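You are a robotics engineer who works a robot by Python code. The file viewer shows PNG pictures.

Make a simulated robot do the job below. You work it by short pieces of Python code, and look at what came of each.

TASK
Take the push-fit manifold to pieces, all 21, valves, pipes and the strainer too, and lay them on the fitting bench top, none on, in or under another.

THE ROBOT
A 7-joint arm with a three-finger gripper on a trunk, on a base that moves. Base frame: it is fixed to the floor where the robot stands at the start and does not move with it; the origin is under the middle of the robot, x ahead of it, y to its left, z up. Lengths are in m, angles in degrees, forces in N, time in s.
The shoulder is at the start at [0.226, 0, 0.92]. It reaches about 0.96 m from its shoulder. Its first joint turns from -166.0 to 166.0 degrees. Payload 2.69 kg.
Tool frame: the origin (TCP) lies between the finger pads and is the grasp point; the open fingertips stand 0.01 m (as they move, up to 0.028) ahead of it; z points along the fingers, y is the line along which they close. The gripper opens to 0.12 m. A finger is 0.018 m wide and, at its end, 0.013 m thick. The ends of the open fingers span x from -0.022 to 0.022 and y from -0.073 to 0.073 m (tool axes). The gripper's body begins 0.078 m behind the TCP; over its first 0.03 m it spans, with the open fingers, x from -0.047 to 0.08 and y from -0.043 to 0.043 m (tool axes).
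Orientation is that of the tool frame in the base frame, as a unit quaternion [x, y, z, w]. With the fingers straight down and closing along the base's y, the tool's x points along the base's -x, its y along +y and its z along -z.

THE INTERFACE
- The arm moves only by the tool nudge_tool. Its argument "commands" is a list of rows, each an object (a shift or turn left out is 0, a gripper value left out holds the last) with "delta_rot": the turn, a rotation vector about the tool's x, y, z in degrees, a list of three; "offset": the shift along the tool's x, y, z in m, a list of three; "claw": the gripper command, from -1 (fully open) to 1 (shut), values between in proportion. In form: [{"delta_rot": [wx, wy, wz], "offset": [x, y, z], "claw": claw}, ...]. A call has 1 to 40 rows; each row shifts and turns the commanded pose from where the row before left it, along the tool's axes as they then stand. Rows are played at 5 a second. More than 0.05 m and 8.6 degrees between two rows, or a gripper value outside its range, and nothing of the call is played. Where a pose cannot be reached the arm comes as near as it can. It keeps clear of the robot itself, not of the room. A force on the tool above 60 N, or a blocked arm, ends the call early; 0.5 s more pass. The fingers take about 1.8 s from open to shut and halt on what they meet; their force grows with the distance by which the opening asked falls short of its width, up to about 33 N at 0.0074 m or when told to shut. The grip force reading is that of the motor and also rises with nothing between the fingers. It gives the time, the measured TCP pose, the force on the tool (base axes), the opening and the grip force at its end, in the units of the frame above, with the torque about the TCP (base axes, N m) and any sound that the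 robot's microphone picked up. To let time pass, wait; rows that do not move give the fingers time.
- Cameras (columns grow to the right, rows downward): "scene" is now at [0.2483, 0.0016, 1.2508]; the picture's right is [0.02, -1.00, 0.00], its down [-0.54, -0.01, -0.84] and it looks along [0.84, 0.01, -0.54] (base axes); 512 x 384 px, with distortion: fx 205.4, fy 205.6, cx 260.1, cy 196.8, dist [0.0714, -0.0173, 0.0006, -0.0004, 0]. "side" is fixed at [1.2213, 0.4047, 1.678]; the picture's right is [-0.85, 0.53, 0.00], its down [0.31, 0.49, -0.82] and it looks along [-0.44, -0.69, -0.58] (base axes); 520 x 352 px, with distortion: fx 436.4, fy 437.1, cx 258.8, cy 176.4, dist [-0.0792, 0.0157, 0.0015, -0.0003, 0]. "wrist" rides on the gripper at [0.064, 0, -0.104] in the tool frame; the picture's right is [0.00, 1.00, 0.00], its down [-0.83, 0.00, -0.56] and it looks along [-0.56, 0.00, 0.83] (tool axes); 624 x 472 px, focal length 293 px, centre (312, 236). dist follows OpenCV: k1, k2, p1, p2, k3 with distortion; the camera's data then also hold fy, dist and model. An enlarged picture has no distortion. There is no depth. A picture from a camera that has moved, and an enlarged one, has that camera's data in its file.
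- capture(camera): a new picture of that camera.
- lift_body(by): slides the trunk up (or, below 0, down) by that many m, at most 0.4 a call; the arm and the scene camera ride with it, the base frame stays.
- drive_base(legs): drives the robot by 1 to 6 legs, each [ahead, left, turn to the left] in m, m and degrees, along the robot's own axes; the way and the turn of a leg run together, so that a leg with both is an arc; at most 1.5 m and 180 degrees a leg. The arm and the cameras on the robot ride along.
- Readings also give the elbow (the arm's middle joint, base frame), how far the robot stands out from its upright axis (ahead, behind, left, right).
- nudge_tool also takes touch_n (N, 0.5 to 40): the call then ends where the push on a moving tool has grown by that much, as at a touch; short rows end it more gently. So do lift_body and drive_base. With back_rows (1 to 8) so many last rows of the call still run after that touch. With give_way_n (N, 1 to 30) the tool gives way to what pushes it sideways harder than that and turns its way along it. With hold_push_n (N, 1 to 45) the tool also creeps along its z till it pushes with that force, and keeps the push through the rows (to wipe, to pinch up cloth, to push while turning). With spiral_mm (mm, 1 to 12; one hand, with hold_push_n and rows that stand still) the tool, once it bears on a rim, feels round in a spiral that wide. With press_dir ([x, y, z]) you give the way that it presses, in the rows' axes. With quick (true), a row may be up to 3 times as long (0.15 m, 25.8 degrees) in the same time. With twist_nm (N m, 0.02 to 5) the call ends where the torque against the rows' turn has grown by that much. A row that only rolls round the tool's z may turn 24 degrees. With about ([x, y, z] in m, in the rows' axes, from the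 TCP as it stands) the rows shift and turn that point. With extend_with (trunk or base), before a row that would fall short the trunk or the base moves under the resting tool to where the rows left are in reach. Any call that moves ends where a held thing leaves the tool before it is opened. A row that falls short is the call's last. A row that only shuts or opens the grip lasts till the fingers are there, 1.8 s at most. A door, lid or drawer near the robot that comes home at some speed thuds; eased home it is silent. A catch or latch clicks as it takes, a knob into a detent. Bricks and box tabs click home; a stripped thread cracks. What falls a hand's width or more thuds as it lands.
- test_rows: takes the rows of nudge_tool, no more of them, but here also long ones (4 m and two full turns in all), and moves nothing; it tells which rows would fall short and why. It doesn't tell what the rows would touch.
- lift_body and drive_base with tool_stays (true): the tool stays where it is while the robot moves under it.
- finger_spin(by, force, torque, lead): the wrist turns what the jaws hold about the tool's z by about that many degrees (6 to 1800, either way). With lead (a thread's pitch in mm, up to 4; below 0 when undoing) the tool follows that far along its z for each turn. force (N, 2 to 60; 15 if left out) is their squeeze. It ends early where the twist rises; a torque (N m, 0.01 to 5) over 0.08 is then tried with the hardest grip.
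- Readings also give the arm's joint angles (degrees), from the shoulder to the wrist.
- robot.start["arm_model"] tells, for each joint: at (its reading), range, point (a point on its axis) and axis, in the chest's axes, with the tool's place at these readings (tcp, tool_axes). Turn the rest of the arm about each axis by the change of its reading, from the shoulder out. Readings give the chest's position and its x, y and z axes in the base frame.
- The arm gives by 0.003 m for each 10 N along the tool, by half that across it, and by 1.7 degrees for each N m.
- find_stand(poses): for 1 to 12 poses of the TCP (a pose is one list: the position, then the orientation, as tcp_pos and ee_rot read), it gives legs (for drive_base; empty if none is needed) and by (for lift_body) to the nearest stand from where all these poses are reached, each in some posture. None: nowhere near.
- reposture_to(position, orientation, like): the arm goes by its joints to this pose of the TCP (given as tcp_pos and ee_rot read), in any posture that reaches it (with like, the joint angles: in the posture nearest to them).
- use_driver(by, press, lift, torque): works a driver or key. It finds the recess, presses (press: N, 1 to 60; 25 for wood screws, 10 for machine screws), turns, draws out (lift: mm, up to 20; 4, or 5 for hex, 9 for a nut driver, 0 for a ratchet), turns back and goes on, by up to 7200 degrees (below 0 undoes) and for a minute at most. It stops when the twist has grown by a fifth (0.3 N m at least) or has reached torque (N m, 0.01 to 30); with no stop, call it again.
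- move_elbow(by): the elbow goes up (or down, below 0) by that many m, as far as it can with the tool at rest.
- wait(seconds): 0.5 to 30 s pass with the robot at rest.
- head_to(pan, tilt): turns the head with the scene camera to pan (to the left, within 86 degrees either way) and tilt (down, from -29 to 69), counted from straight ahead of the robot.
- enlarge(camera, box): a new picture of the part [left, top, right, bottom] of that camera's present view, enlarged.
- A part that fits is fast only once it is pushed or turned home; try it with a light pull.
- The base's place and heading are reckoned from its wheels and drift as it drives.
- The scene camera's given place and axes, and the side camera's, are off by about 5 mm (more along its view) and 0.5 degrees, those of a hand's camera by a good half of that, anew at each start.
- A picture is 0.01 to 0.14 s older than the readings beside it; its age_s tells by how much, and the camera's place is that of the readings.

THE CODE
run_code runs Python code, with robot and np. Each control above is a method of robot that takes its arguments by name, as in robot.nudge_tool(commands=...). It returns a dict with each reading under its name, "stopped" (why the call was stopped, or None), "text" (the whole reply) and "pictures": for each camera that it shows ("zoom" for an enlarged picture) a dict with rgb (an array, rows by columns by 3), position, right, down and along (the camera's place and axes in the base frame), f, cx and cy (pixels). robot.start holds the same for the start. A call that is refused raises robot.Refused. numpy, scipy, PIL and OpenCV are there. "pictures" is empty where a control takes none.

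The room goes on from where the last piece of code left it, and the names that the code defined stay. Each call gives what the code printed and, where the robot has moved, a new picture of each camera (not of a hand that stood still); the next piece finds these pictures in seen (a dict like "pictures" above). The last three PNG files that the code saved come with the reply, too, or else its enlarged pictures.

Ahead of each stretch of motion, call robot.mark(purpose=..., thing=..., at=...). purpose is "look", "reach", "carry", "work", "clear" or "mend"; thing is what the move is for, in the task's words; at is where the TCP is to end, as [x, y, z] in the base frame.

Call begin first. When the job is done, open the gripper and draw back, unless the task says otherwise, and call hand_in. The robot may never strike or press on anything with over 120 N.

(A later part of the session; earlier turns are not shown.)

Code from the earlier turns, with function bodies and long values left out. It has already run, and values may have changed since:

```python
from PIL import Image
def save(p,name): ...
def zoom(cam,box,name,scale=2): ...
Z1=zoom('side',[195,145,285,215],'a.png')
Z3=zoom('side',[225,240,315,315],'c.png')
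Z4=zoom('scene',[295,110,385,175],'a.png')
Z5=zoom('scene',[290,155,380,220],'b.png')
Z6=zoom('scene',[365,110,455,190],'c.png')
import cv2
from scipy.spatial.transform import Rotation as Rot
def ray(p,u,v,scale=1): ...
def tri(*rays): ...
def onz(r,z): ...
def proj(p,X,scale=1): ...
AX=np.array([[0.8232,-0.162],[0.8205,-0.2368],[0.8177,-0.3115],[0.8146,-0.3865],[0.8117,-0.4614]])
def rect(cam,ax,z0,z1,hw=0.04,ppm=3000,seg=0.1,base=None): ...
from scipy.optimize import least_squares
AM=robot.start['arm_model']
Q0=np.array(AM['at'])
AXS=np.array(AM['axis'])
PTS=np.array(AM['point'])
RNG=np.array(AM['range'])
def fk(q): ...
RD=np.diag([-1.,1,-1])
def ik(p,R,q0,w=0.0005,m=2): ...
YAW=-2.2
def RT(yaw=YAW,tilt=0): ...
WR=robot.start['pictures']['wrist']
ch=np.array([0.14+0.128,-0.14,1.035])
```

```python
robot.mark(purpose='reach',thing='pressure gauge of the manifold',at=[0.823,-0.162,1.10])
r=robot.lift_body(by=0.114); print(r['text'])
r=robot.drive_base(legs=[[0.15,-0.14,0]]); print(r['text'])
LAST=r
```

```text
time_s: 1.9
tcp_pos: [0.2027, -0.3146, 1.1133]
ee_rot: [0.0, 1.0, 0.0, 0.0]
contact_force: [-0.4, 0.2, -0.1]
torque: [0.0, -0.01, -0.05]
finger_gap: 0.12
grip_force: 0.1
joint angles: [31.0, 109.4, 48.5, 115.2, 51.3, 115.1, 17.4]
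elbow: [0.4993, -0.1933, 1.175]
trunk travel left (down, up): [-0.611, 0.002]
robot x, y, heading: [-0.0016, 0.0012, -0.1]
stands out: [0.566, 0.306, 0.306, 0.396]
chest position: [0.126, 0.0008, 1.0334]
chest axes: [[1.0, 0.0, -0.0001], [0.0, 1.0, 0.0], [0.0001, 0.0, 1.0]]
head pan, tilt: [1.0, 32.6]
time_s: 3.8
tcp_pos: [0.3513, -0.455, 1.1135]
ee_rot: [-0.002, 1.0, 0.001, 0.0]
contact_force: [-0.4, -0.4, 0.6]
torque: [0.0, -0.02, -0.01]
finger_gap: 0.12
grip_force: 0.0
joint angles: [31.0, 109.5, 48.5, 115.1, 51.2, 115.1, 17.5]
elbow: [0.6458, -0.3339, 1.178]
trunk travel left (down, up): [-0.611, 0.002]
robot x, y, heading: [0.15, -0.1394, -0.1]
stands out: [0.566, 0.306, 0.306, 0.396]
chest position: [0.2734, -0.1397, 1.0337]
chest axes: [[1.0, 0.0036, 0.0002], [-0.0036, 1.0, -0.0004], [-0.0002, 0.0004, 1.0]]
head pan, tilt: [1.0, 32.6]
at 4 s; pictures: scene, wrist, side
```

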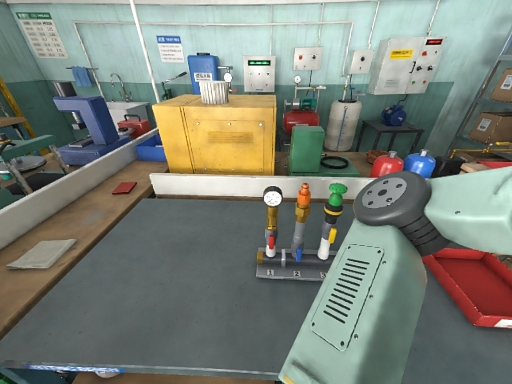

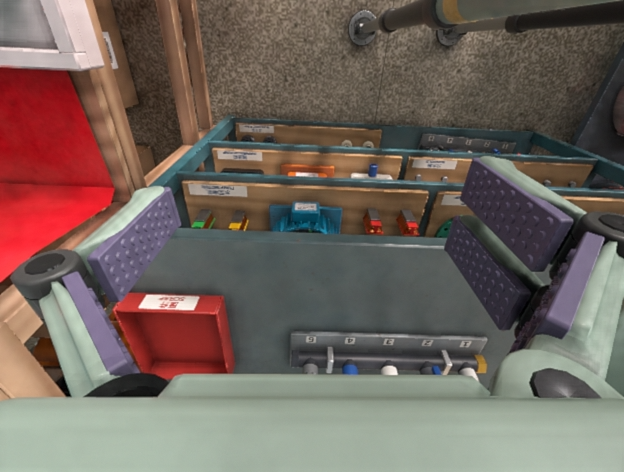

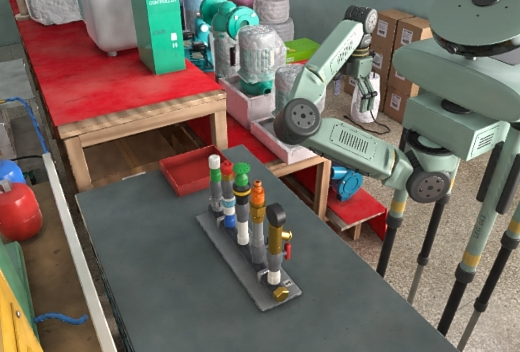

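```python
from scipy.spatial.transform import Slerp
def meas(r): return np.array(r['tcp_pos'],float),Rot.from_quat(r['ee_rot']).as_matrix()
CMD=dict(zip(('p','R'),meas(LAST))); CMD['claw']=-1.0
def claw(g): return float(np.clip(1-g/0.06,-1,1))
def curve(W,rad):
    W=[np.array(w,float) for w in W]; pts=[W[0]]
    for i in range(1,len(W)-1):
        a,b,c=W[i-1:i+2]; la,lc=np.linalg.norm(a-b),np.linalg.norm(c-b)
        rr=rad[i-1] if hasattr(rad,'__len__') else rad
        ra=min(rr,la*(1 if i==1 else .5)); rc=min(rr,lc*(1 if i==len(W)-2 else .5))
        p0=b+(a-b)/la*ra; p2=b+(c-b)/lc*rc
        for t in np.linspace(0,1,20): pts.append((1-t)**2*p0+2*t*(1-t)*b+t*t*p2)
    pts.append(W[-1]); pts=np.array(pts)
    d=np.linalg.norm(np.diff(pts,axis=0),axis=1); keep=np.r_[True,d>1e-7]; pts=pts[keep]
    s=np.r_[0,np.cumsum(np.linalg.norm(np.diff(pts,axis=0),axis=1))]
    return pts,s
def plan(W,R1=None,rad=0.05,vmax=0.045,acc=0.012,v0=0.006,v1=0.004,gap=None,rot_span=(0.1,0.9),gap_at=0.0,start=None):
    st=start or CMD
    pts,s=curve([st['p']]+list(W),rad); L=s[-1]
    ss=np.linspace(0,L,800); v=np.minimum(vmax,np.minimum(np.sqrt(v0**2+2*acc*ss),np.sqrt(v1**2+2*acc*(L-ss))))
    t=np.r_[0,np.cumsum(np.diff(ss)/(0.5*(v[1:]+v[:-1])))]
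    R0=st['R']; R1=R0 if R1 is None else R1
    dv=Rot.from_matrix(R0.T@R1).as_rotvec(); n=int(np.ceil(t[-1]))
    while True:
        sk=np.interp(np.arange(1,n+1)*t[-1]/n,t,ss)
        u=np.clip((sk/L-rot_span[0])/(rot_span[1]-rot_span[0]),0,1); u=u*u*(3-2*u)
        if np.max(np.diff(np.r_[0,u]))*np.degrees(np.linalg.norm(dv))<8.3: break
        n+=1
    out=[]
    for k in range(n):
        p=np.array([np.interp(sk[k],s,pts[:,j]) for j in range(3)])
        out.append(dict(p=p,R=R0@Rot.from_rotvec(dv*u[k]).as_matrix(),claw=(claw(gap) if gap is not None and sk[k]/L>=gap_at else st['claw'])))
    return out
def torows(P,start=None):
    st=start or CMD; p,R=st['p'],st['R']; rows=[]
    for q in P:
        rows.append(dict(offset=[round(float(x),6) for x in R.T@(q['p']-p)],delta_rot=[round(float(x),4) for x in np.degrees(Rot.from_matrix(R.T@q['R']).as_rotvec())],claw=round(q['claw'],4)))
        p,R=q['p'],q['R']
    return rows
def brief(r):
    p,R=meas(r)
    print('t',r['time_s'],'tcp',p,'d_cmd(mm)',np.round((p-CMD['p'])*1e3,1),'drot',np.round(np.degrees(Rot.from_matrix(R@CMD['R'].T).as_rotvec()),2),'F',r['contact_force'],'T',r['torque'],'gap',r['finger_gap'],'grip',r['grip_force'],'q',r['joint angles'],'stop',r['stopped'])
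    extra=[l for l in r['text'].split('\n') if l.split(':')[0] not in robot.start]
    if extra: print('   ',extra)
def run(P,**kw):
    global LAST
    r=robot.nudge_tool(commands=torows(P),**kw); LAST=r
    if r['stopped']: CMD['p'],CMD['R']=meas(r); CMD['claw']=P[-1]['claw']
    else: CMD.update(P[-1])
    brief(r); return r
P=plan([[0.60,-0.43,1.14],[0.72,-0.162,1.15],[0.775,-0.162,1.148]],R1=RT(),rad=0.2,gap=0.07,gap_at=0.3)
print(len(P)); print(robot.test_rows(commands=torows(P))['text'])
```

```text
16
every row is in reach
at 4 s; pictures: scene, wrist, side
```

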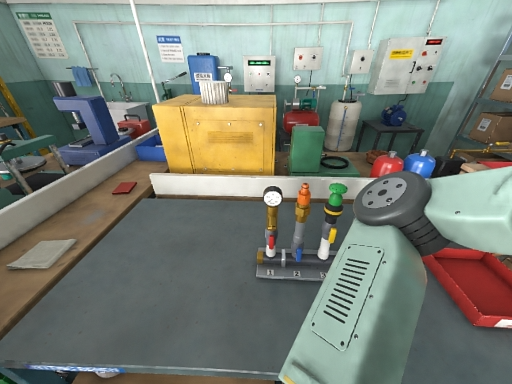

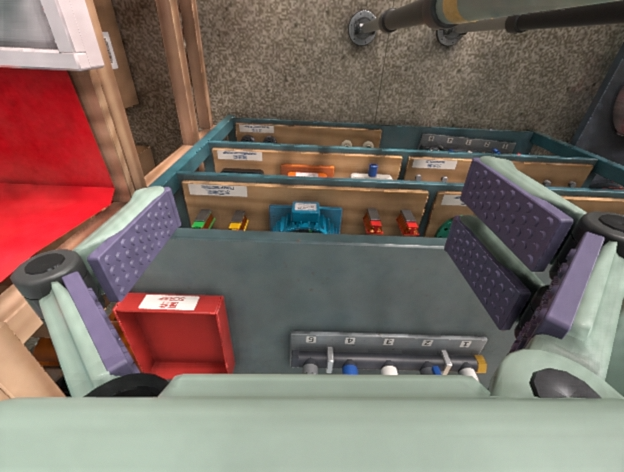

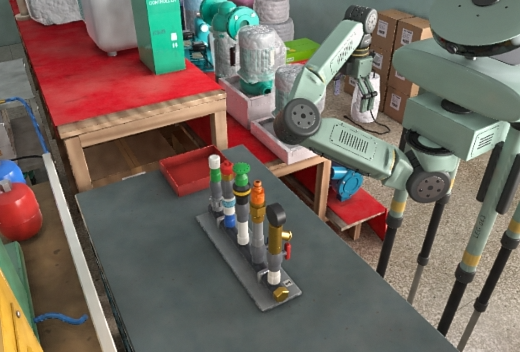

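```python
W0=zoom('wrist',[280,280,500,400],'w0.png')
S1=zoom('scene',[245,175,375,285],'s1.png')
P=plan([[0.60,-0.43,1.14],[0.72,-0.162,1.15],[0.768,-0.162,1.148]],R1=RT(),rad=0.2,gap=0.07,gap_at=0.3)
r=run(P); print(r['text'])
```

```text
t 7.4 tcp [ 0.7671 -0.1606  1.1464] d_cmd(mm) [-0.9  1.4 -1.6] drot [-0.11  0.23  0.25] F [0.2, -0.8, -0.3] T [0.0, 0.01, 0.0] gap 0.0695 grip 0.1 q [-53.8, 116.1, 56.7, 97.9, 55.9, 115.4, 122.3] stop None
    ["joints allow a turn about the tool's z of: [50.0, -300.0]"]
time_s: 7.4
tcp_pos: [0.7671, -0.1606, 1.1464]
ee_rot: [0.017, 1.0, -0.001, -0.002]
contact_force: [0.2, -0.8, -0.3]
torque: [0.0, 0.01, 0.0]
finger_gap: 0.0695
grip_force: 0.1
joint angles: [-53.8, 116.1, 56.7, 97.9, 55.9, 115.4, 122.3]
elbow: [0.5816, 0.0983, 1.2066]
joints allow a turn about the tool's z of: [50.0, -300.0]
trunk travel left (down, up): [-0.611, 0.002]
robot x, y, heading: [0.1504, -0.1399, -0.1]
stands out: [0.67, 0.306, 0.306, 0.306]
chest position: [0.2747, -0.1411, 1.0339]
chest axes: [[1.0, 0.0035, -0.0001], [-0.0035, 1.0, 0.0], [0.0001, 0.0, 1.0]]
head pan, tilt: [1.0, 32.6]
at 7 s; pictures: scene, wrist, side, w0.png, s1.png
```

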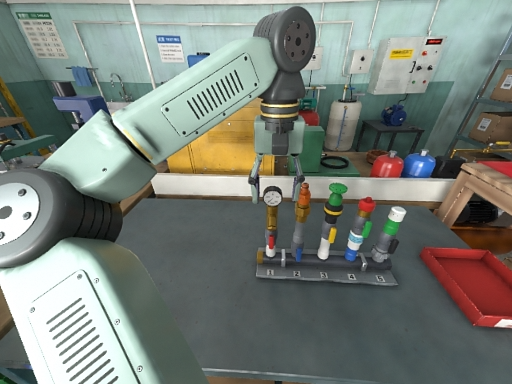

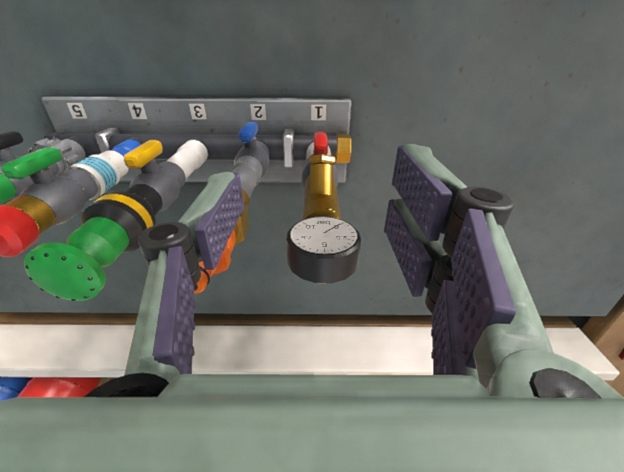

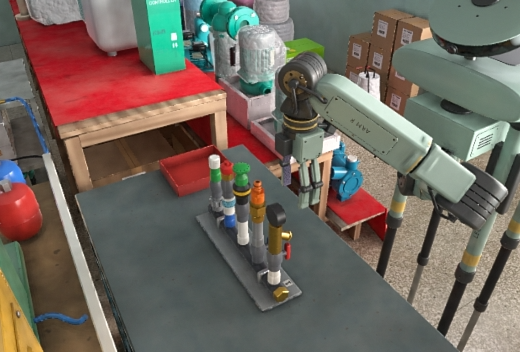

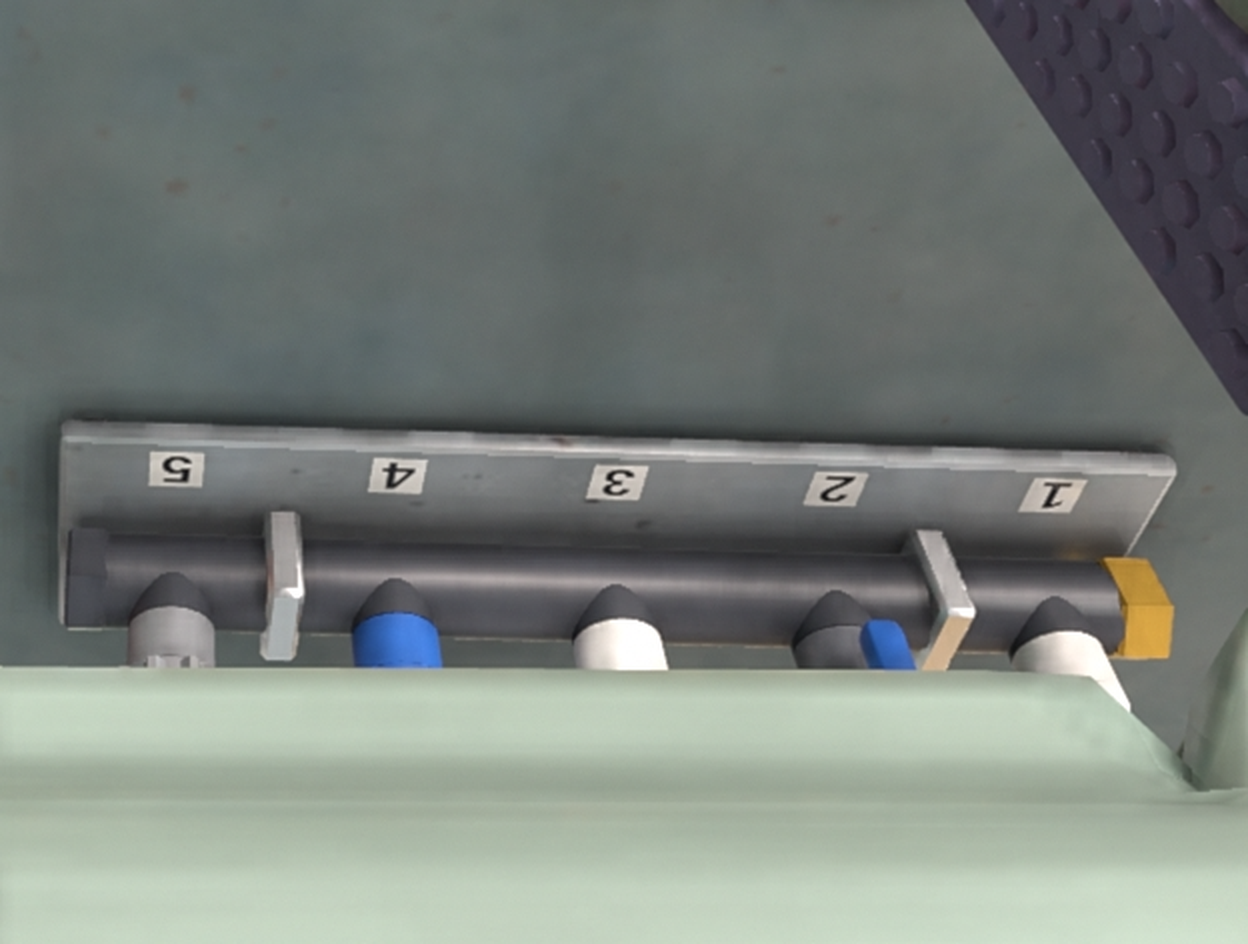

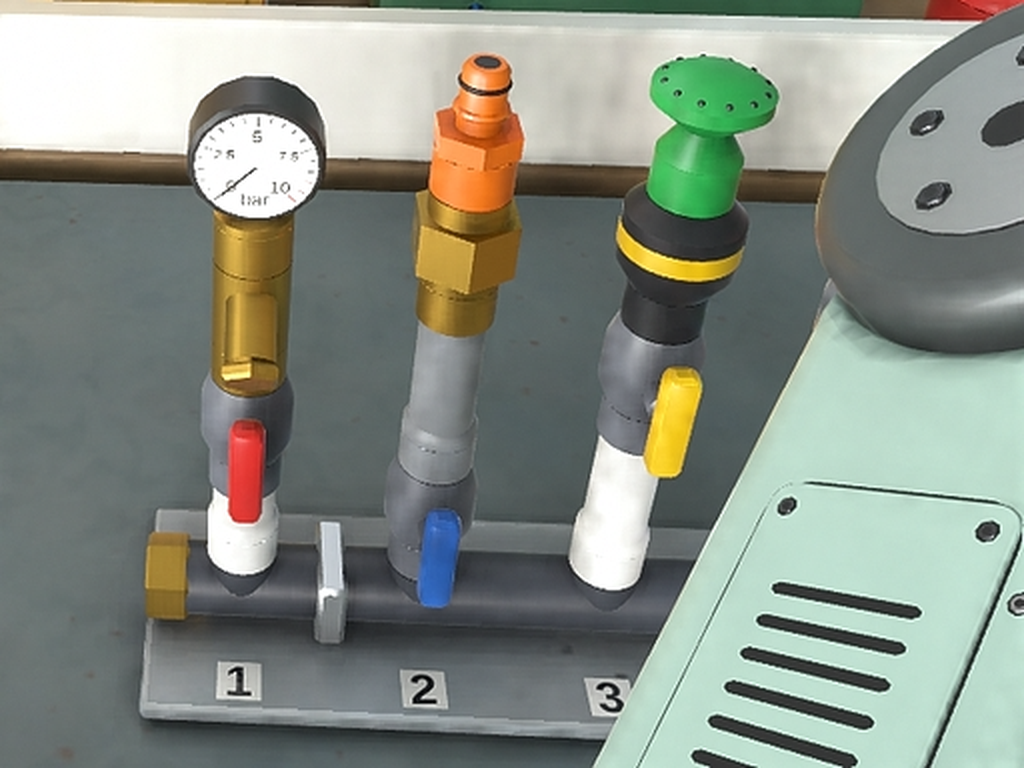

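```python
W1=zoom('wrist',[30,40,370,297],'a.png')
W2=zoom('wrist',[170,110,490,352],'b.png')
S2=zoom('scene',[240,165,410,292],'c.png')
print({k:v for k,v in W1.items() if k!='rgb'})
```

```text
{'position': array([ 0.7037, -0.1597,  1.2512]), 'right': array([ 0.0307,  0.9995, -0.001 ]), 'down': array([ 0.8332, -0.025 ,  0.5524]), 'along': array([ 0.5522, -0.0179, -0.8336]), 'f': 538.2, 'cx': 517.6, 'cy': 359.9, 'age_s': 0.09}
at 7 s; pictures: a.png, b.png, c.png
```

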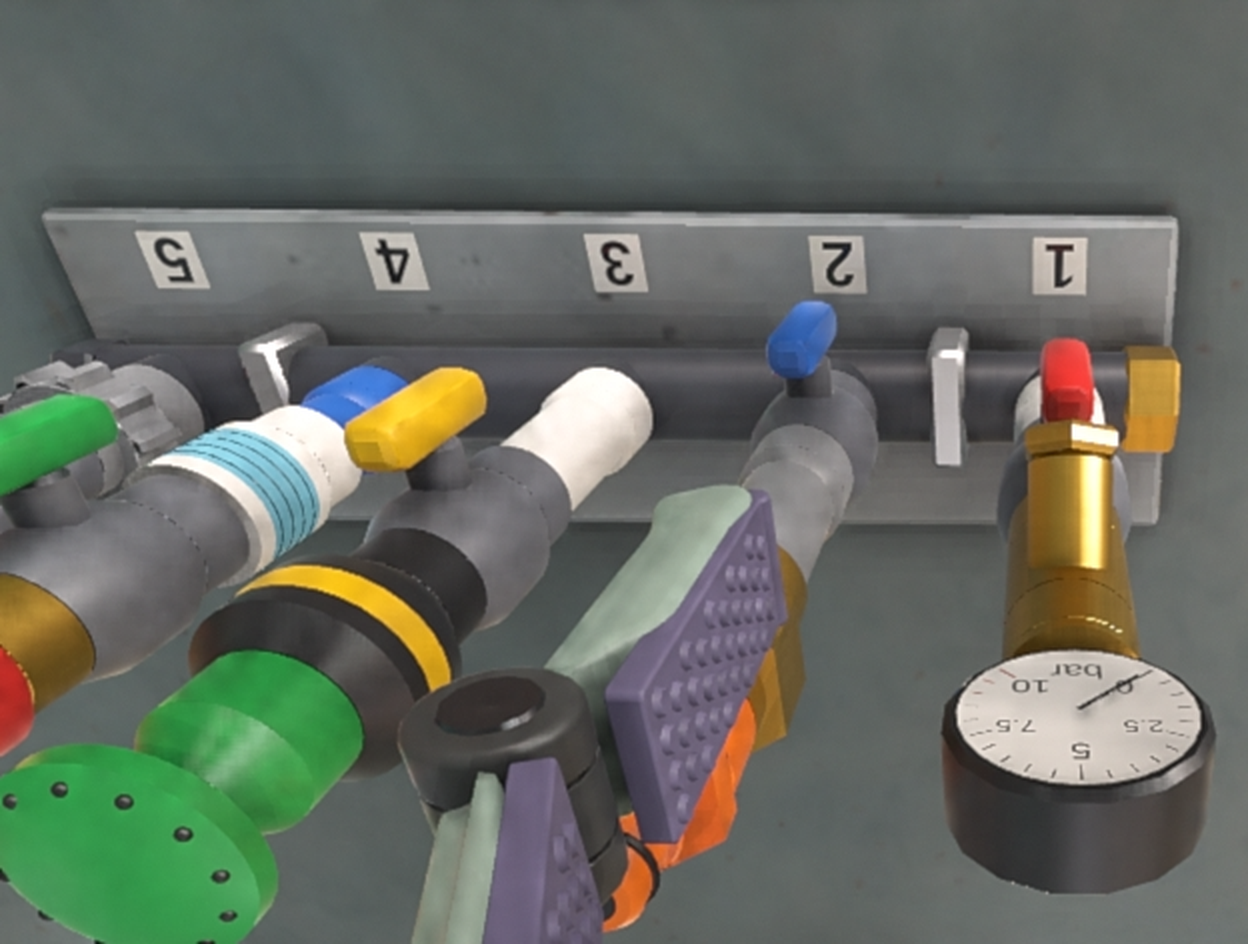

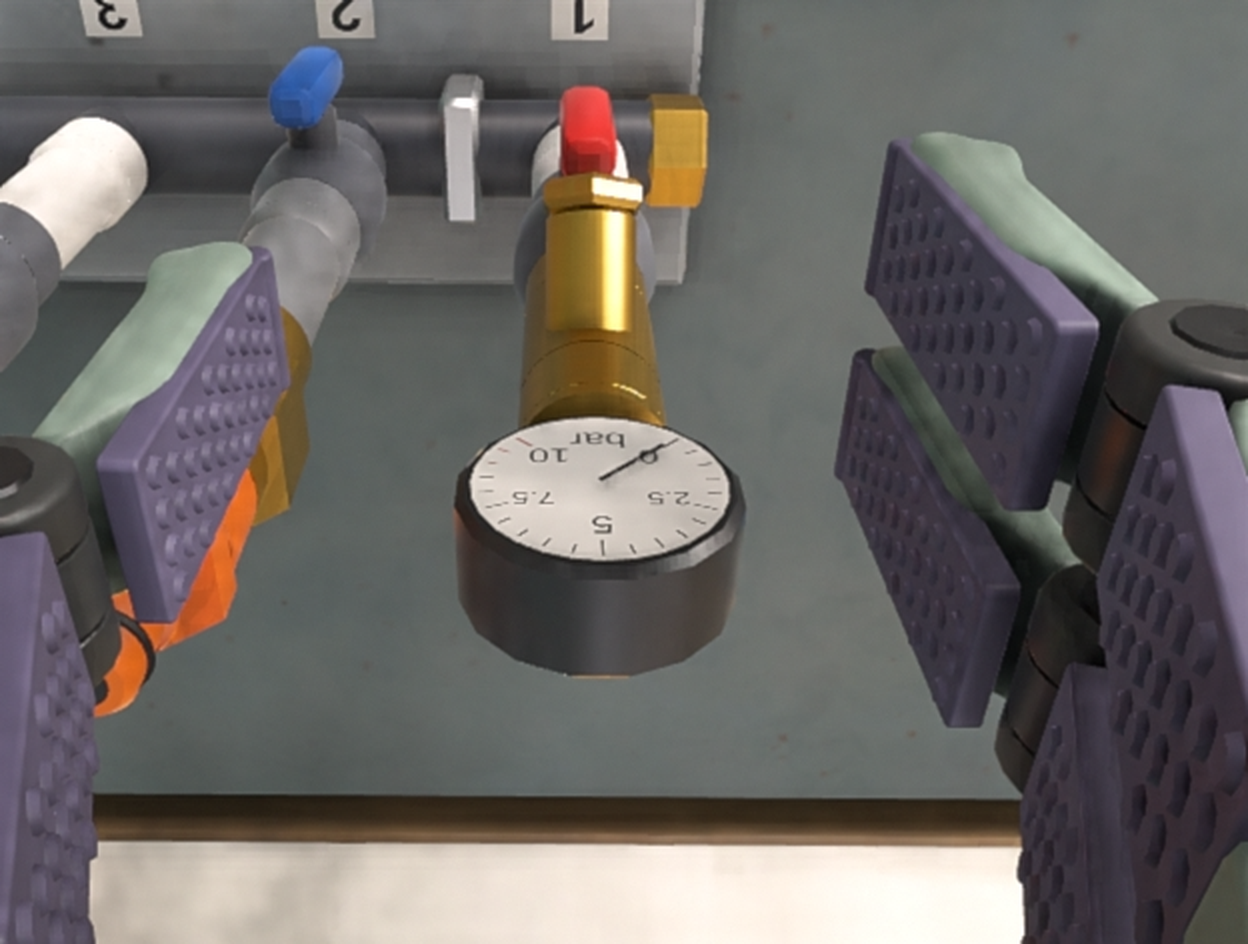

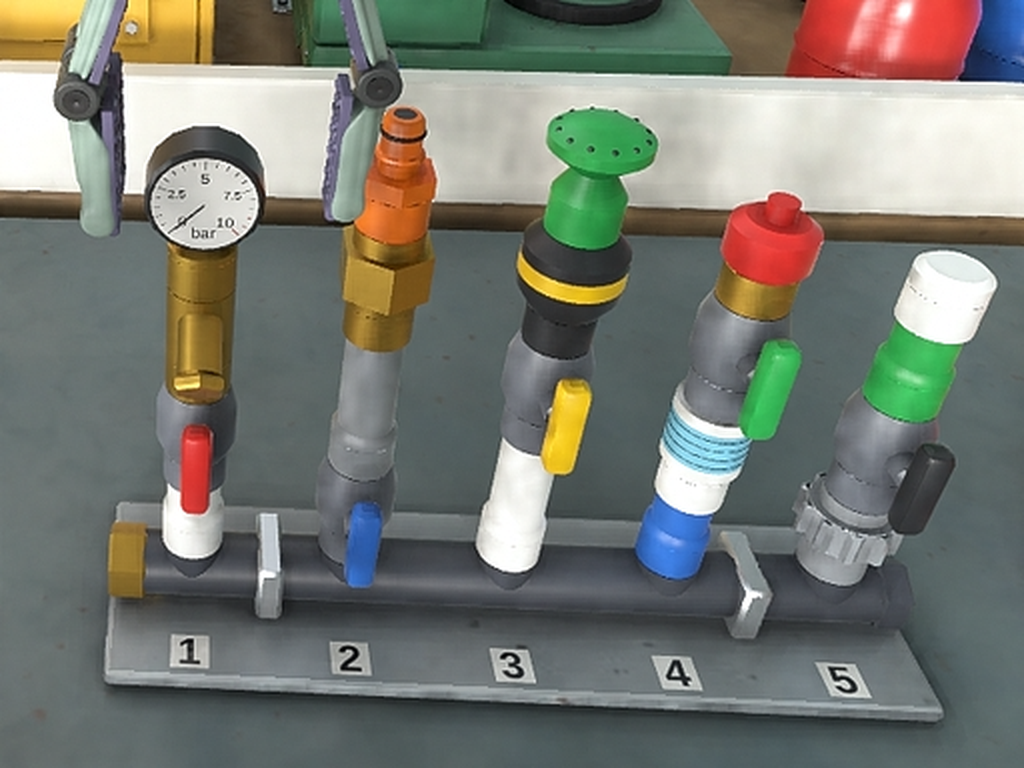

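```python
S3=zoom('scene',[230,135,330,215],'a.png')
D3=zoom('side',[255,140,345,235],'b.png')
```

```text
at 7 s; pictures: a.png, b.png
```

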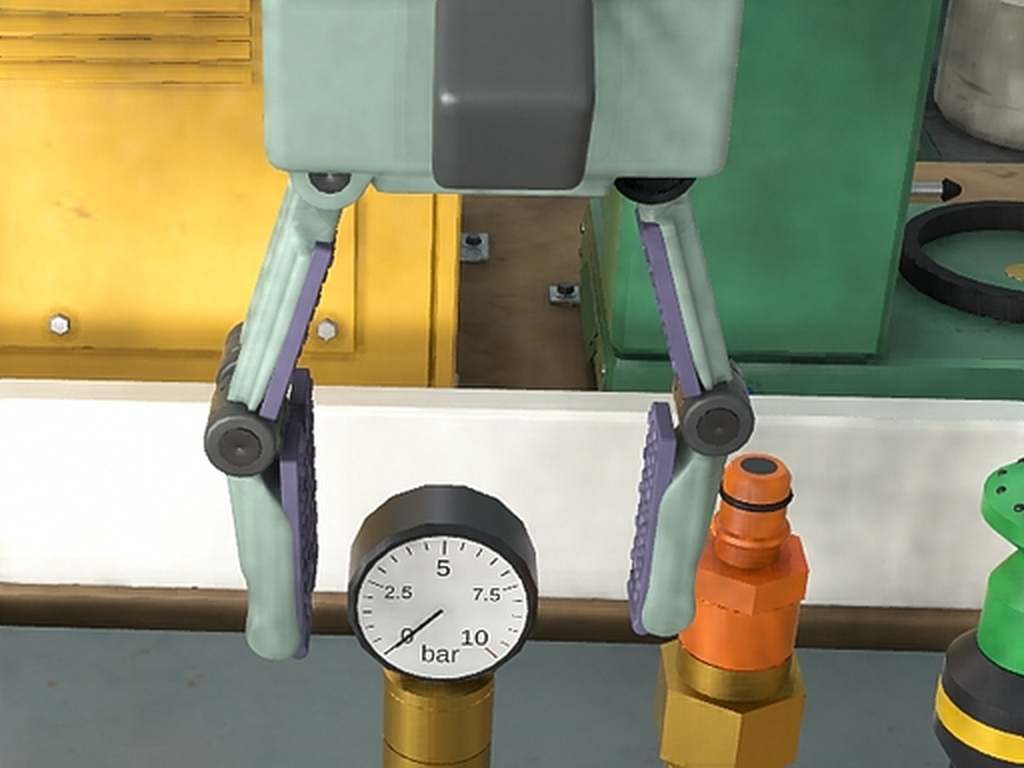

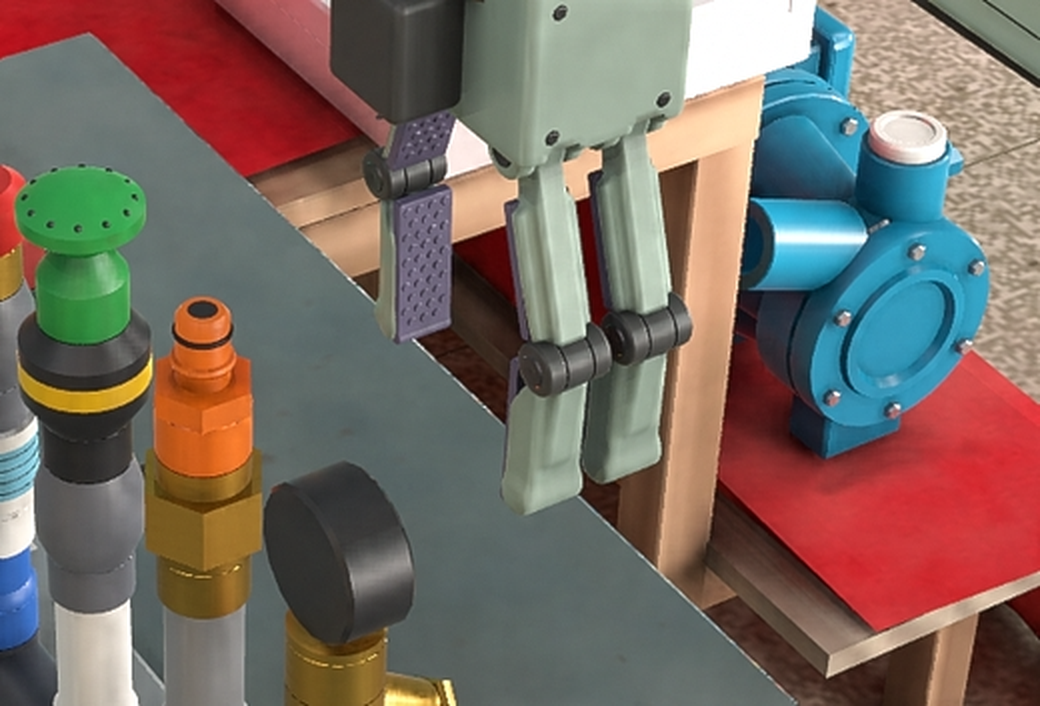

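```python
def corr(p,d):
    B=np.array([p['right'],p['down'],p['along']]).T
    B2=B@Rot.from_rotvec(d[3:]).as_matrix(); q=dict(p); q['position']=np.array(p['position'])+B@d[:3]; q['right'],q['down'],q['along']=B2.T; return q
Tp1,TR1=meas(LAST)
obs=[]
def add(p,cam,**kw):
    for k,uv in kw.items(): obs.append((p,cam,k,np.array(uv,float)))
add(W0,'w',l1=(1052,495),l2=(835,489),l3=(617,483),l4=(397,476),l5=(176,469))
add(W1,'w',l1=(1059,266),l2=(837,264),l3=(616,262.5),l4=(394,261),l5=(172,260),hub=(1080,708))
add(S1,'s',l1=(238,681),l2=(424,689),t2=(487,62),hub=(256,168))
add(S2,'s',l1=(189,651),l2=(350,658),l3=(513,665),l4=(677,672),l5=(843,680),t2=(403,114),t4=(785,202),t5=(953,270),hub=(204,206))
add(Z3,'d',l1=(686,403)); add(Z1,'d',t2=(696,370),t4=(386,165),t5=(260,120))
add(Z4,'s',t2=(703,92),hub=(348,266)); add(Z5,'s',l1=(286,637),l2=(564,645)); add(Z6,'s',t4=(553,197),t5=(787,306))
add(W2,'w',f_s_t_n=(271,252),f_s_t_f=(290,385),f_s_u_n=(136,470),f_s_u_f=(167,620),f_a_t_n=(892,142),f_a_t_f=(865,288),f_a_u_n=(1055,325),f_a_u_f=(1010,507),f_b_t_n=(853,355),f_b_t_f=(835,470),f_b_u_n=(985,588),f_b_u_f=(950,725))
add(D3,'d',f_s_u_f=(400,198),f_s_u_n=(447,187),f_s_t_f=(397,342),f_s_t_n=(451,328))
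add(S3,'s',f_s_u_n=(652,405),f_s_t_n=(632,632),f_a_u_n=(297,457),f_a_t_n=(309,656))
def unpack(x):
    d=dict(w=x[0:6],s=x[6:12],d=x[12:18]); a0=x[18:20]; yaw=x[20]; sp=x[21]; lx=x[22]; zl=x[23]
    ex=np.array([np.cos(yaw),np.sin(yaw),0]); ey=np.array([-np.sin(yaw),np.cos(yaw),0]); L={}
    ax=[np.r_[a0,0]-ey*sp*i for i in range(5)]
    for i in range(5): L['l%d'%(i+1)]=ax[i]+ex*lx+[0,0,zl]
    L['t2']=ax[1]+[0,0,x[24]];L['t4']=ax[3]+[0,0,x[25]];L['t5']=ax[4]+[0,0,x[26]];L['hub']=ax[0]+ex*x[27]+[0,0,x[28]]
    zt,zu,hg,hw=x[29:33]
    for f,xc,y in(('s',0,-hg),('a',0.013,hg),('b',-0.013,hg)):
        for e,z in(('t',zt),('u',zu)):
            for s_,dx in(('n',hw),('f',-hw)): L['f_%s_%s_%s'%(f,e,s_)]=Tp1+TR1@np.array([xc+dx,y,z])
    return d,L,np.array(ax)[:,:2]
def res(x,pr=True):
    d,L,_=unpack(x); o=[]
    for p,cam,k,uv in obs:
        sg=3.0 if k[0]=='f' else 2.0
        if p is Z4 or p is Z5 or p is Z6: sg=6
        o+=list((proj(corr(p,d[cam]),L[k],2)[0]-uv)/sg)
    if pr: o+=list(x[0:3]/0.003)+list(x[3:6]/0.005)+list(x[6:9]/0.005)+list(x[9:12]/0.009)+list(x[12:15]/0.007)+list(x[15:18]/0.009)+[(x[31]-0.035)/0.001,(x[32]-0.0085)/0.0005]
    return np.array(o)
x0=np.r_[np.zeros(18),0.823,-0.162,-0.035,0.075,-0.04,0.86,1.13,1.098,1.069,-0.01,1.096,0.024,-0.02,0.035,0.0085]
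sol=least_squares(res,x0,x_scale=0.001); d,L,ax=unpack(sol.x); sd=np.sqrt(np.diag(np.linalg.inv(sol.jac.T@sol.jac)))
print(d); print(ax); print(sol.x[18:]); print(sd[18:]); print(np.degrees(sol.x[20])); rr=res(sol.x,False).reshape(-1,2)
for o,e in zip(obs,rr):
    if np.abs(e).max()>1.2: print(o[1],o[2],np.round(e,1))
DC=d
```

```text
{'w': array([-0.0007,  0.0036,  0.0027,  0.0071, -0.0007,  0.0067]), 's': array([-0.0021, -0.0011,  0.0011, -0.0106, -0.0035,  0.0056]), 'd': array([ 0.0047, -0.0036,  0.0049, -0.0068, -0.0002, -0.0039])}
[[ 0.8208 -0.1566]
 [ 0.8177 -0.2318]
 [ 0.8145 -0.3071]
 [ 0.8114 -0.3823]
 [ 0.8083 -0.4575]]
[ 0.8208 -0.1566 -0.0414  0.0753 -0.042   0.8573  1.1275  1.0923  1.0622
 -0.0099  1.0895  0.0252 -0.0239  0.0363  0.0085]
[0.0006 0.0003 0.0021 0.0002 0.0009 0.0028 0.0026 0.0027 0.0028 0.0011
 0.0028 0.0025 0.0025 0.0002 0.0001]
-2.3721819468243974
w l5 [-0.5  1.3]
s t5 [ 1.9 -0.1]
s t2 [-1.7 -0.6]
s hub [-2.3  0.3]
s l1 [-1.8  0.6]
s l2 [-1.3  0.6]
w f_s_t_n [-2.5 -0.1]
w f_s_t_f [-2.5 -2.1]
w f_s_u_n [1.5 1. ]
w f_s_u_f [3.7 3.3]
w f_a_t_f [ 1.4 -2.5]
w f_a_u_f [-1.9  0.5]
w f_b_t_n [ 1.8 -2.3]
w f_b_t_f [ 1.8 -2.3]
w f_b_u_n [-0.7  1.3]
w f_b_u_f [-0.8  1.3]
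d f_s_u_n [ 1.8 -1.2]
d f_s_t_n [-2.  -1.4]
s f_s_u_n [1.1 7.1]
s f_s_t_n [ 1.6 -2.2]
s f_a_u_n [ 0.  -2.2]
s f_a_t_n [-2.8 -1.6]
at 7 s; pictures: none, as the robot has not moved
```

```python
AX=ax.copy(); YAW=-2.3
robot.mark(purpose='reach',thing='pressure gauge',at=[*AX[0],1.098])
P=plan([[*AX[0],1.14],[*AX[0],1.098]],R1=RT(YAW),rad=0.035,vmax=0.02,gap=0.062)
r=run(P)
def overlay(p,cam,pts,name,scale=2,lines=()):
    im=np.array(Image.fromarray(p['rgb']).resize((p['rgb'].shape[1]*scale,p['rgb'].shape[0]*scale),Image.LANCZOS)); q=corr(p,DC[cam])
    for u,v in proj(q,pts,scale): cv2.circle(im,(int(round(u)),int(round(v))),2,(255,0,255),-1)
    Image.fromarray(im).save(name)
def tool_marks():
    p,R=meas(LAST); return [p+R@np.array([0,0,z]) for z in np.arange(-0.03,0.06,0.01)]
z=robot.enlarge(camera='wrist',box=[170,110,490,352])['pictures']['zoom']; overlay(z,'w',tool_marks(),'a.png')
z=robot.enlarge(camera='side',box=[240,160,320,240])['pictures']['zoom']; overlay(z,'d',tool_marks(),'b.png')
z=robot.enlarge(camera='scene',box=[235,165,315,225])['pictures']['zoom']; overlay(z,'s',tool_marks(),'c.png')
```

```text
t 9.2 tcp [ 0.821  -0.1591  1.097 ] d_cmd(mm) [ 0.2 -2.5 -1. ] drot [0.   0.   0.12] F [0.5, -0.8, -0.1] T [-0.01, 0.03, -0.02] gap 0.0616 grip 0.0 q [-50.3, 112.2, 64.1, 95.0, 63.6, 111.7, 127.2] stop None
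    ["joints allow a turn about the tool's z of: [40.0, -300.0]"]
at 9 s; pictures: scene, wrist, side, a.png, b.png, c.png
```

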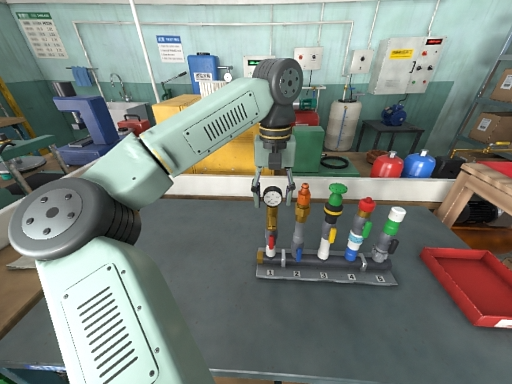

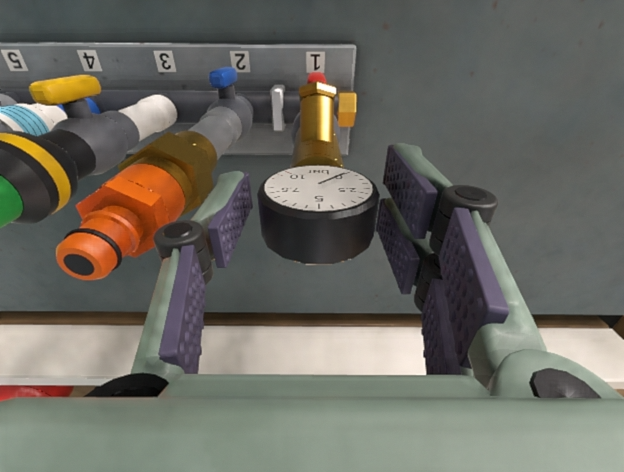

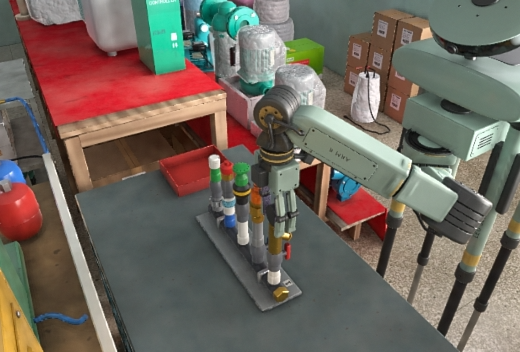

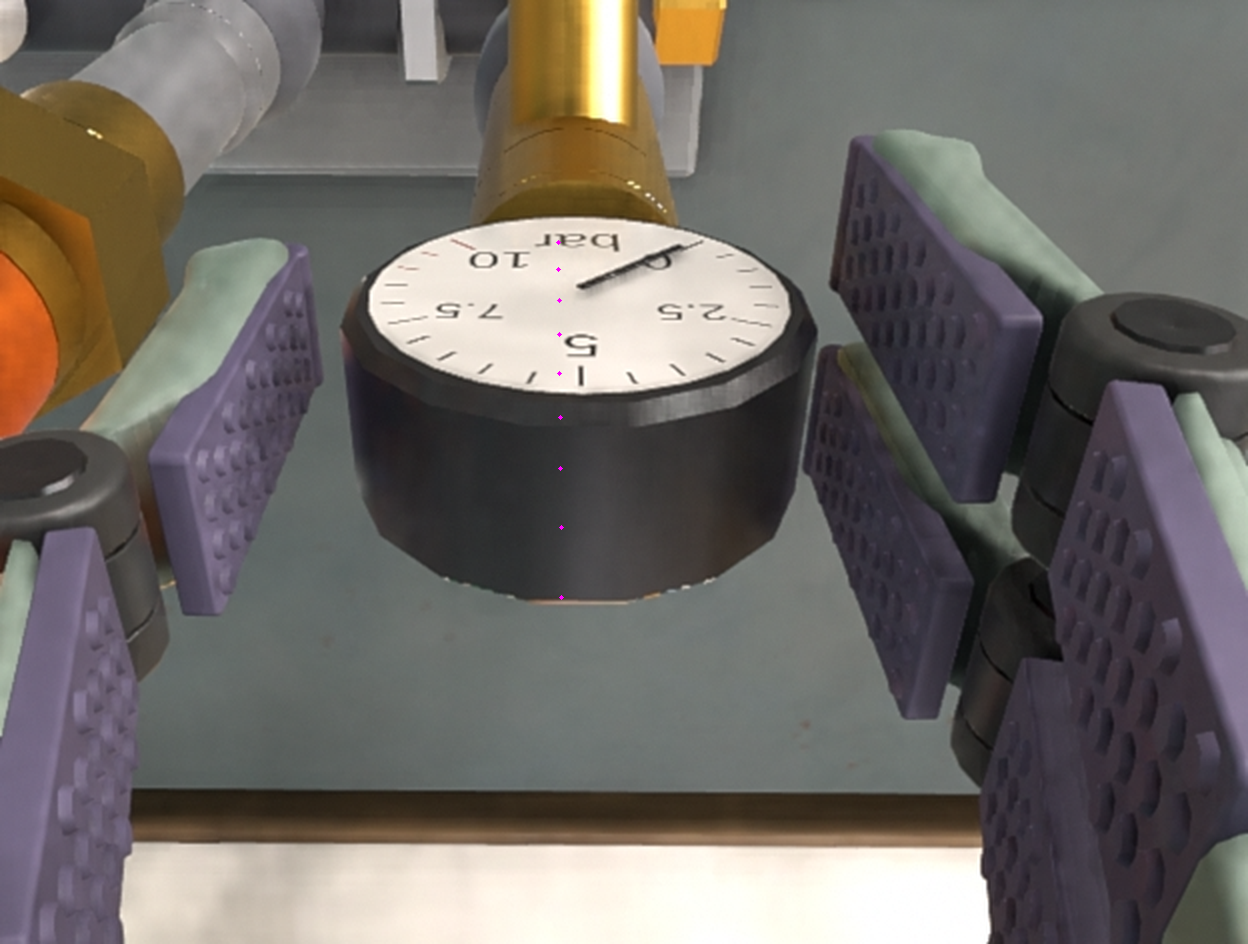

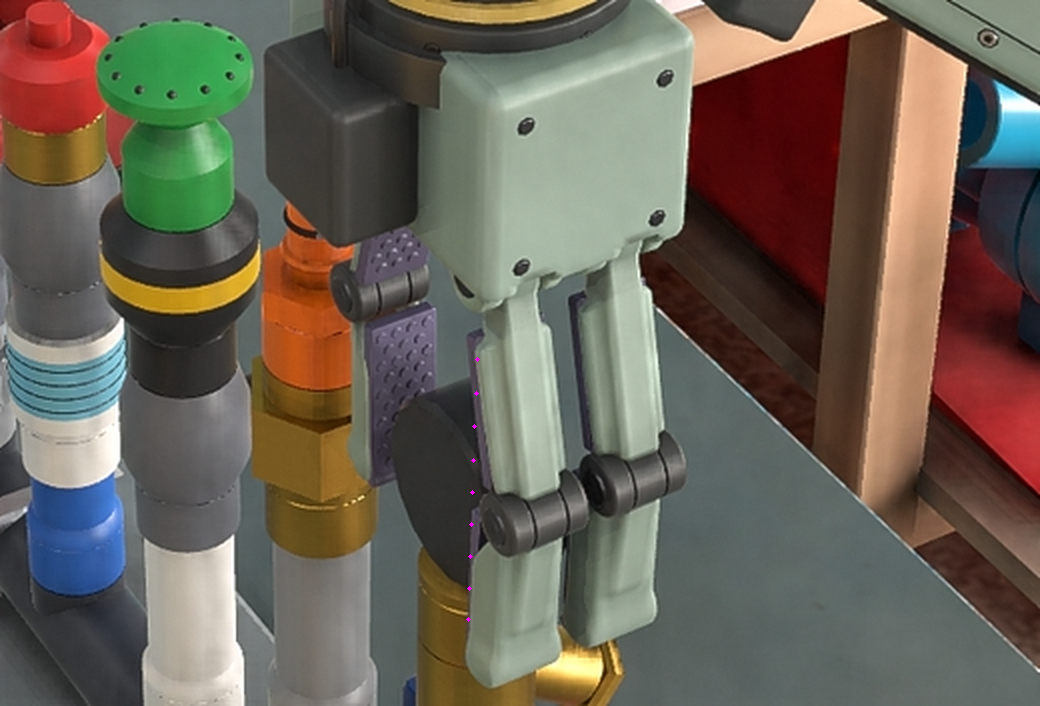

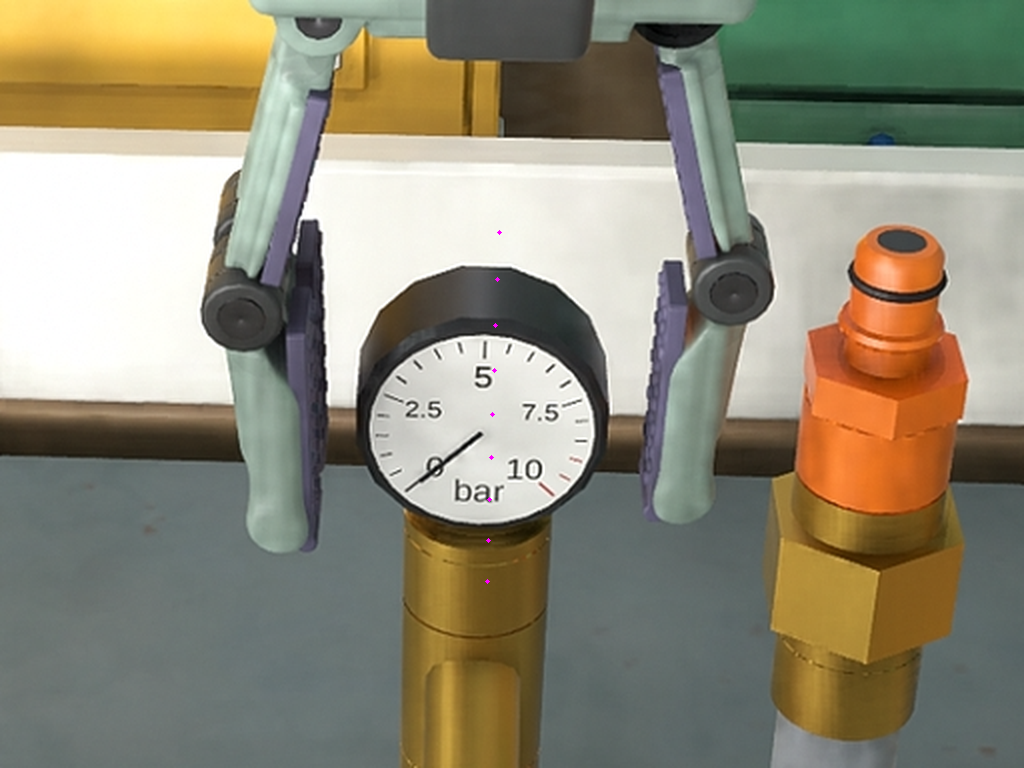

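```python
def step(dp=(0,0,0),gap=None,st=None,dyaw=0):
    st=st or CMD
    return dict(p=st['p']+np.array(dp,float),R=Rot.from_euler('z',dyaw,degrees=True).as_matrix()@st['R'],claw=st['claw'] if gap is None else claw(gap))
a=step([0,0.0021,0],gap=0.034); P=[a,a,a,a]
r=run(P)
```

```text
t 10.1 tcp [ 0.8217 -0.1563  1.098 ] d_cmd(mm) [ 0.9 -1.8  0. ] drot [-0.11  0.12 -0.11] F [-0.3, 0.0, -0.1] T [0.07, 0.02, -0.01] gap 0.0457 grip 27.6 q [-50.6, 112.1, 63.9, 95.1, 63.6, 111.9, 127.7] stop None
    ['mean force: [0.0, -0.19, 0.1]', "joints allow a turn about the tool's z of: [40.0, -300.0]"]
at 10 s; pictures: scene, wrist, side
```

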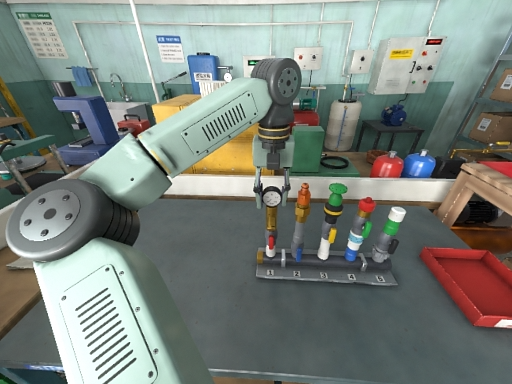

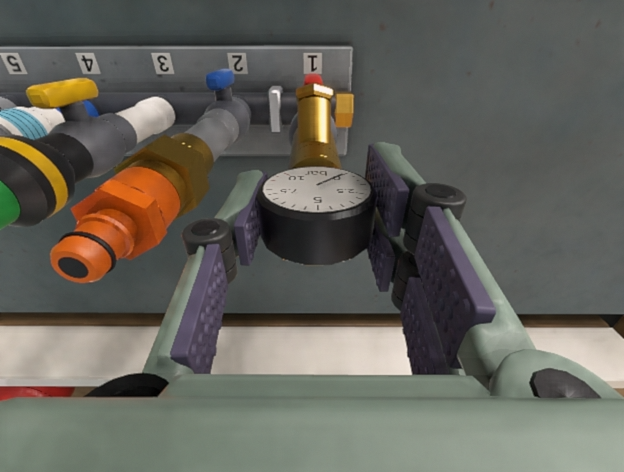

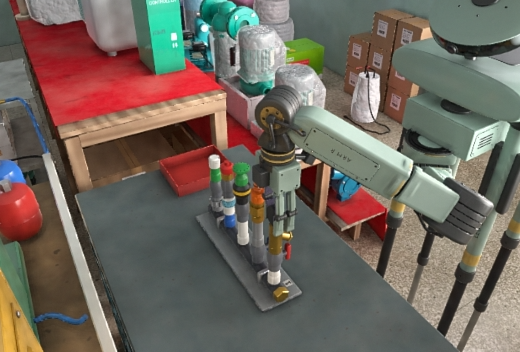

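```python
CMD['p']=CMD['p']+np.array([0.0005,-0.002,-0.0005])
robot.mark(purpose='work',thing='pull the pressure gauge off its joint',at=[*AX[0],1.125])
for k in range(4):
    a=step([0,0,0.002]); r=run([a])
    if abs(r['contact_force'][2])>22 or r['stopped']: break
z=robot.enlarge(camera='scene',box=[225,175,335,290])['pictures']['zoom']; overlay(z,'s',tool_marks(),'c.png')
```

```text
t 10.6 tcp [ 0.8218 -0.1559  1.0977] d_cmd(mm) [ 0.5  0.6 -1.8] drot [-0.22  0.58 -0.11] F [-1.3, 0.0, -4.7] T [-0.01, 0.15, -0.01] gap 0.0457 grip 33.0 q [-50.4, 112.1, 64.0, 94.7, 63.5, 112.1, 127.9] stop None
    ["joints allow a turn about the tool's z of: [40.0, -300.0]"]
t 10.9 tcp [ 0.8219 -0.1559  1.0977] d_cmd(mm) [ 0.6  0.6 -3.8] drot [-0.22  0.58 -0.11] F [-1.9, 0.0, -10.8] T [0.01, 0.13, 0.01] gap 0.0457 grip 32.7 q [-50.4, 112.1, 64.0, 94.6, 63.4, 112.2, 127.9] stop None
    ["joints allow a turn about the tool's z of: [40.0, -300.0]"]
t 12.0 tcp [ 0.8218 -0.1541  1.1034] d_cmd(mm) [ 0.5  2.4 -0.1] drot [-0.11  0.12 -0.11] F [0.4, -1.4, -0.6] T [-0.04, -0.06, 0.02] gap 0.0457 grip 33.3 q [-50.7, 112.4, 63.4, 94.4, 63.4, 112.3, 128.1] stop None
    ["joints allow a turn about the tool's z of: [40.0, -300.0]", 'heard: pop']
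t 12.5 tcp [ 0.8206 -0.1545  1.1047] d_cmd(mm) [-0.7  2.  -0.8] drot [-0.11  0.23 -0.11] F [0.0, -0.5, -1.3] T [0.0, 0.02, 0.02] gap 0.0457 grip 32.9 q [-50.5, 112.6, 63.4, 94.1, 63.3, 112.5, 128.1] stop None
    ["joints allow a turn about the tool's z of: [40.0, -300.0]"]
at 13 s; pictures: scene, wrist, side, c.png
```

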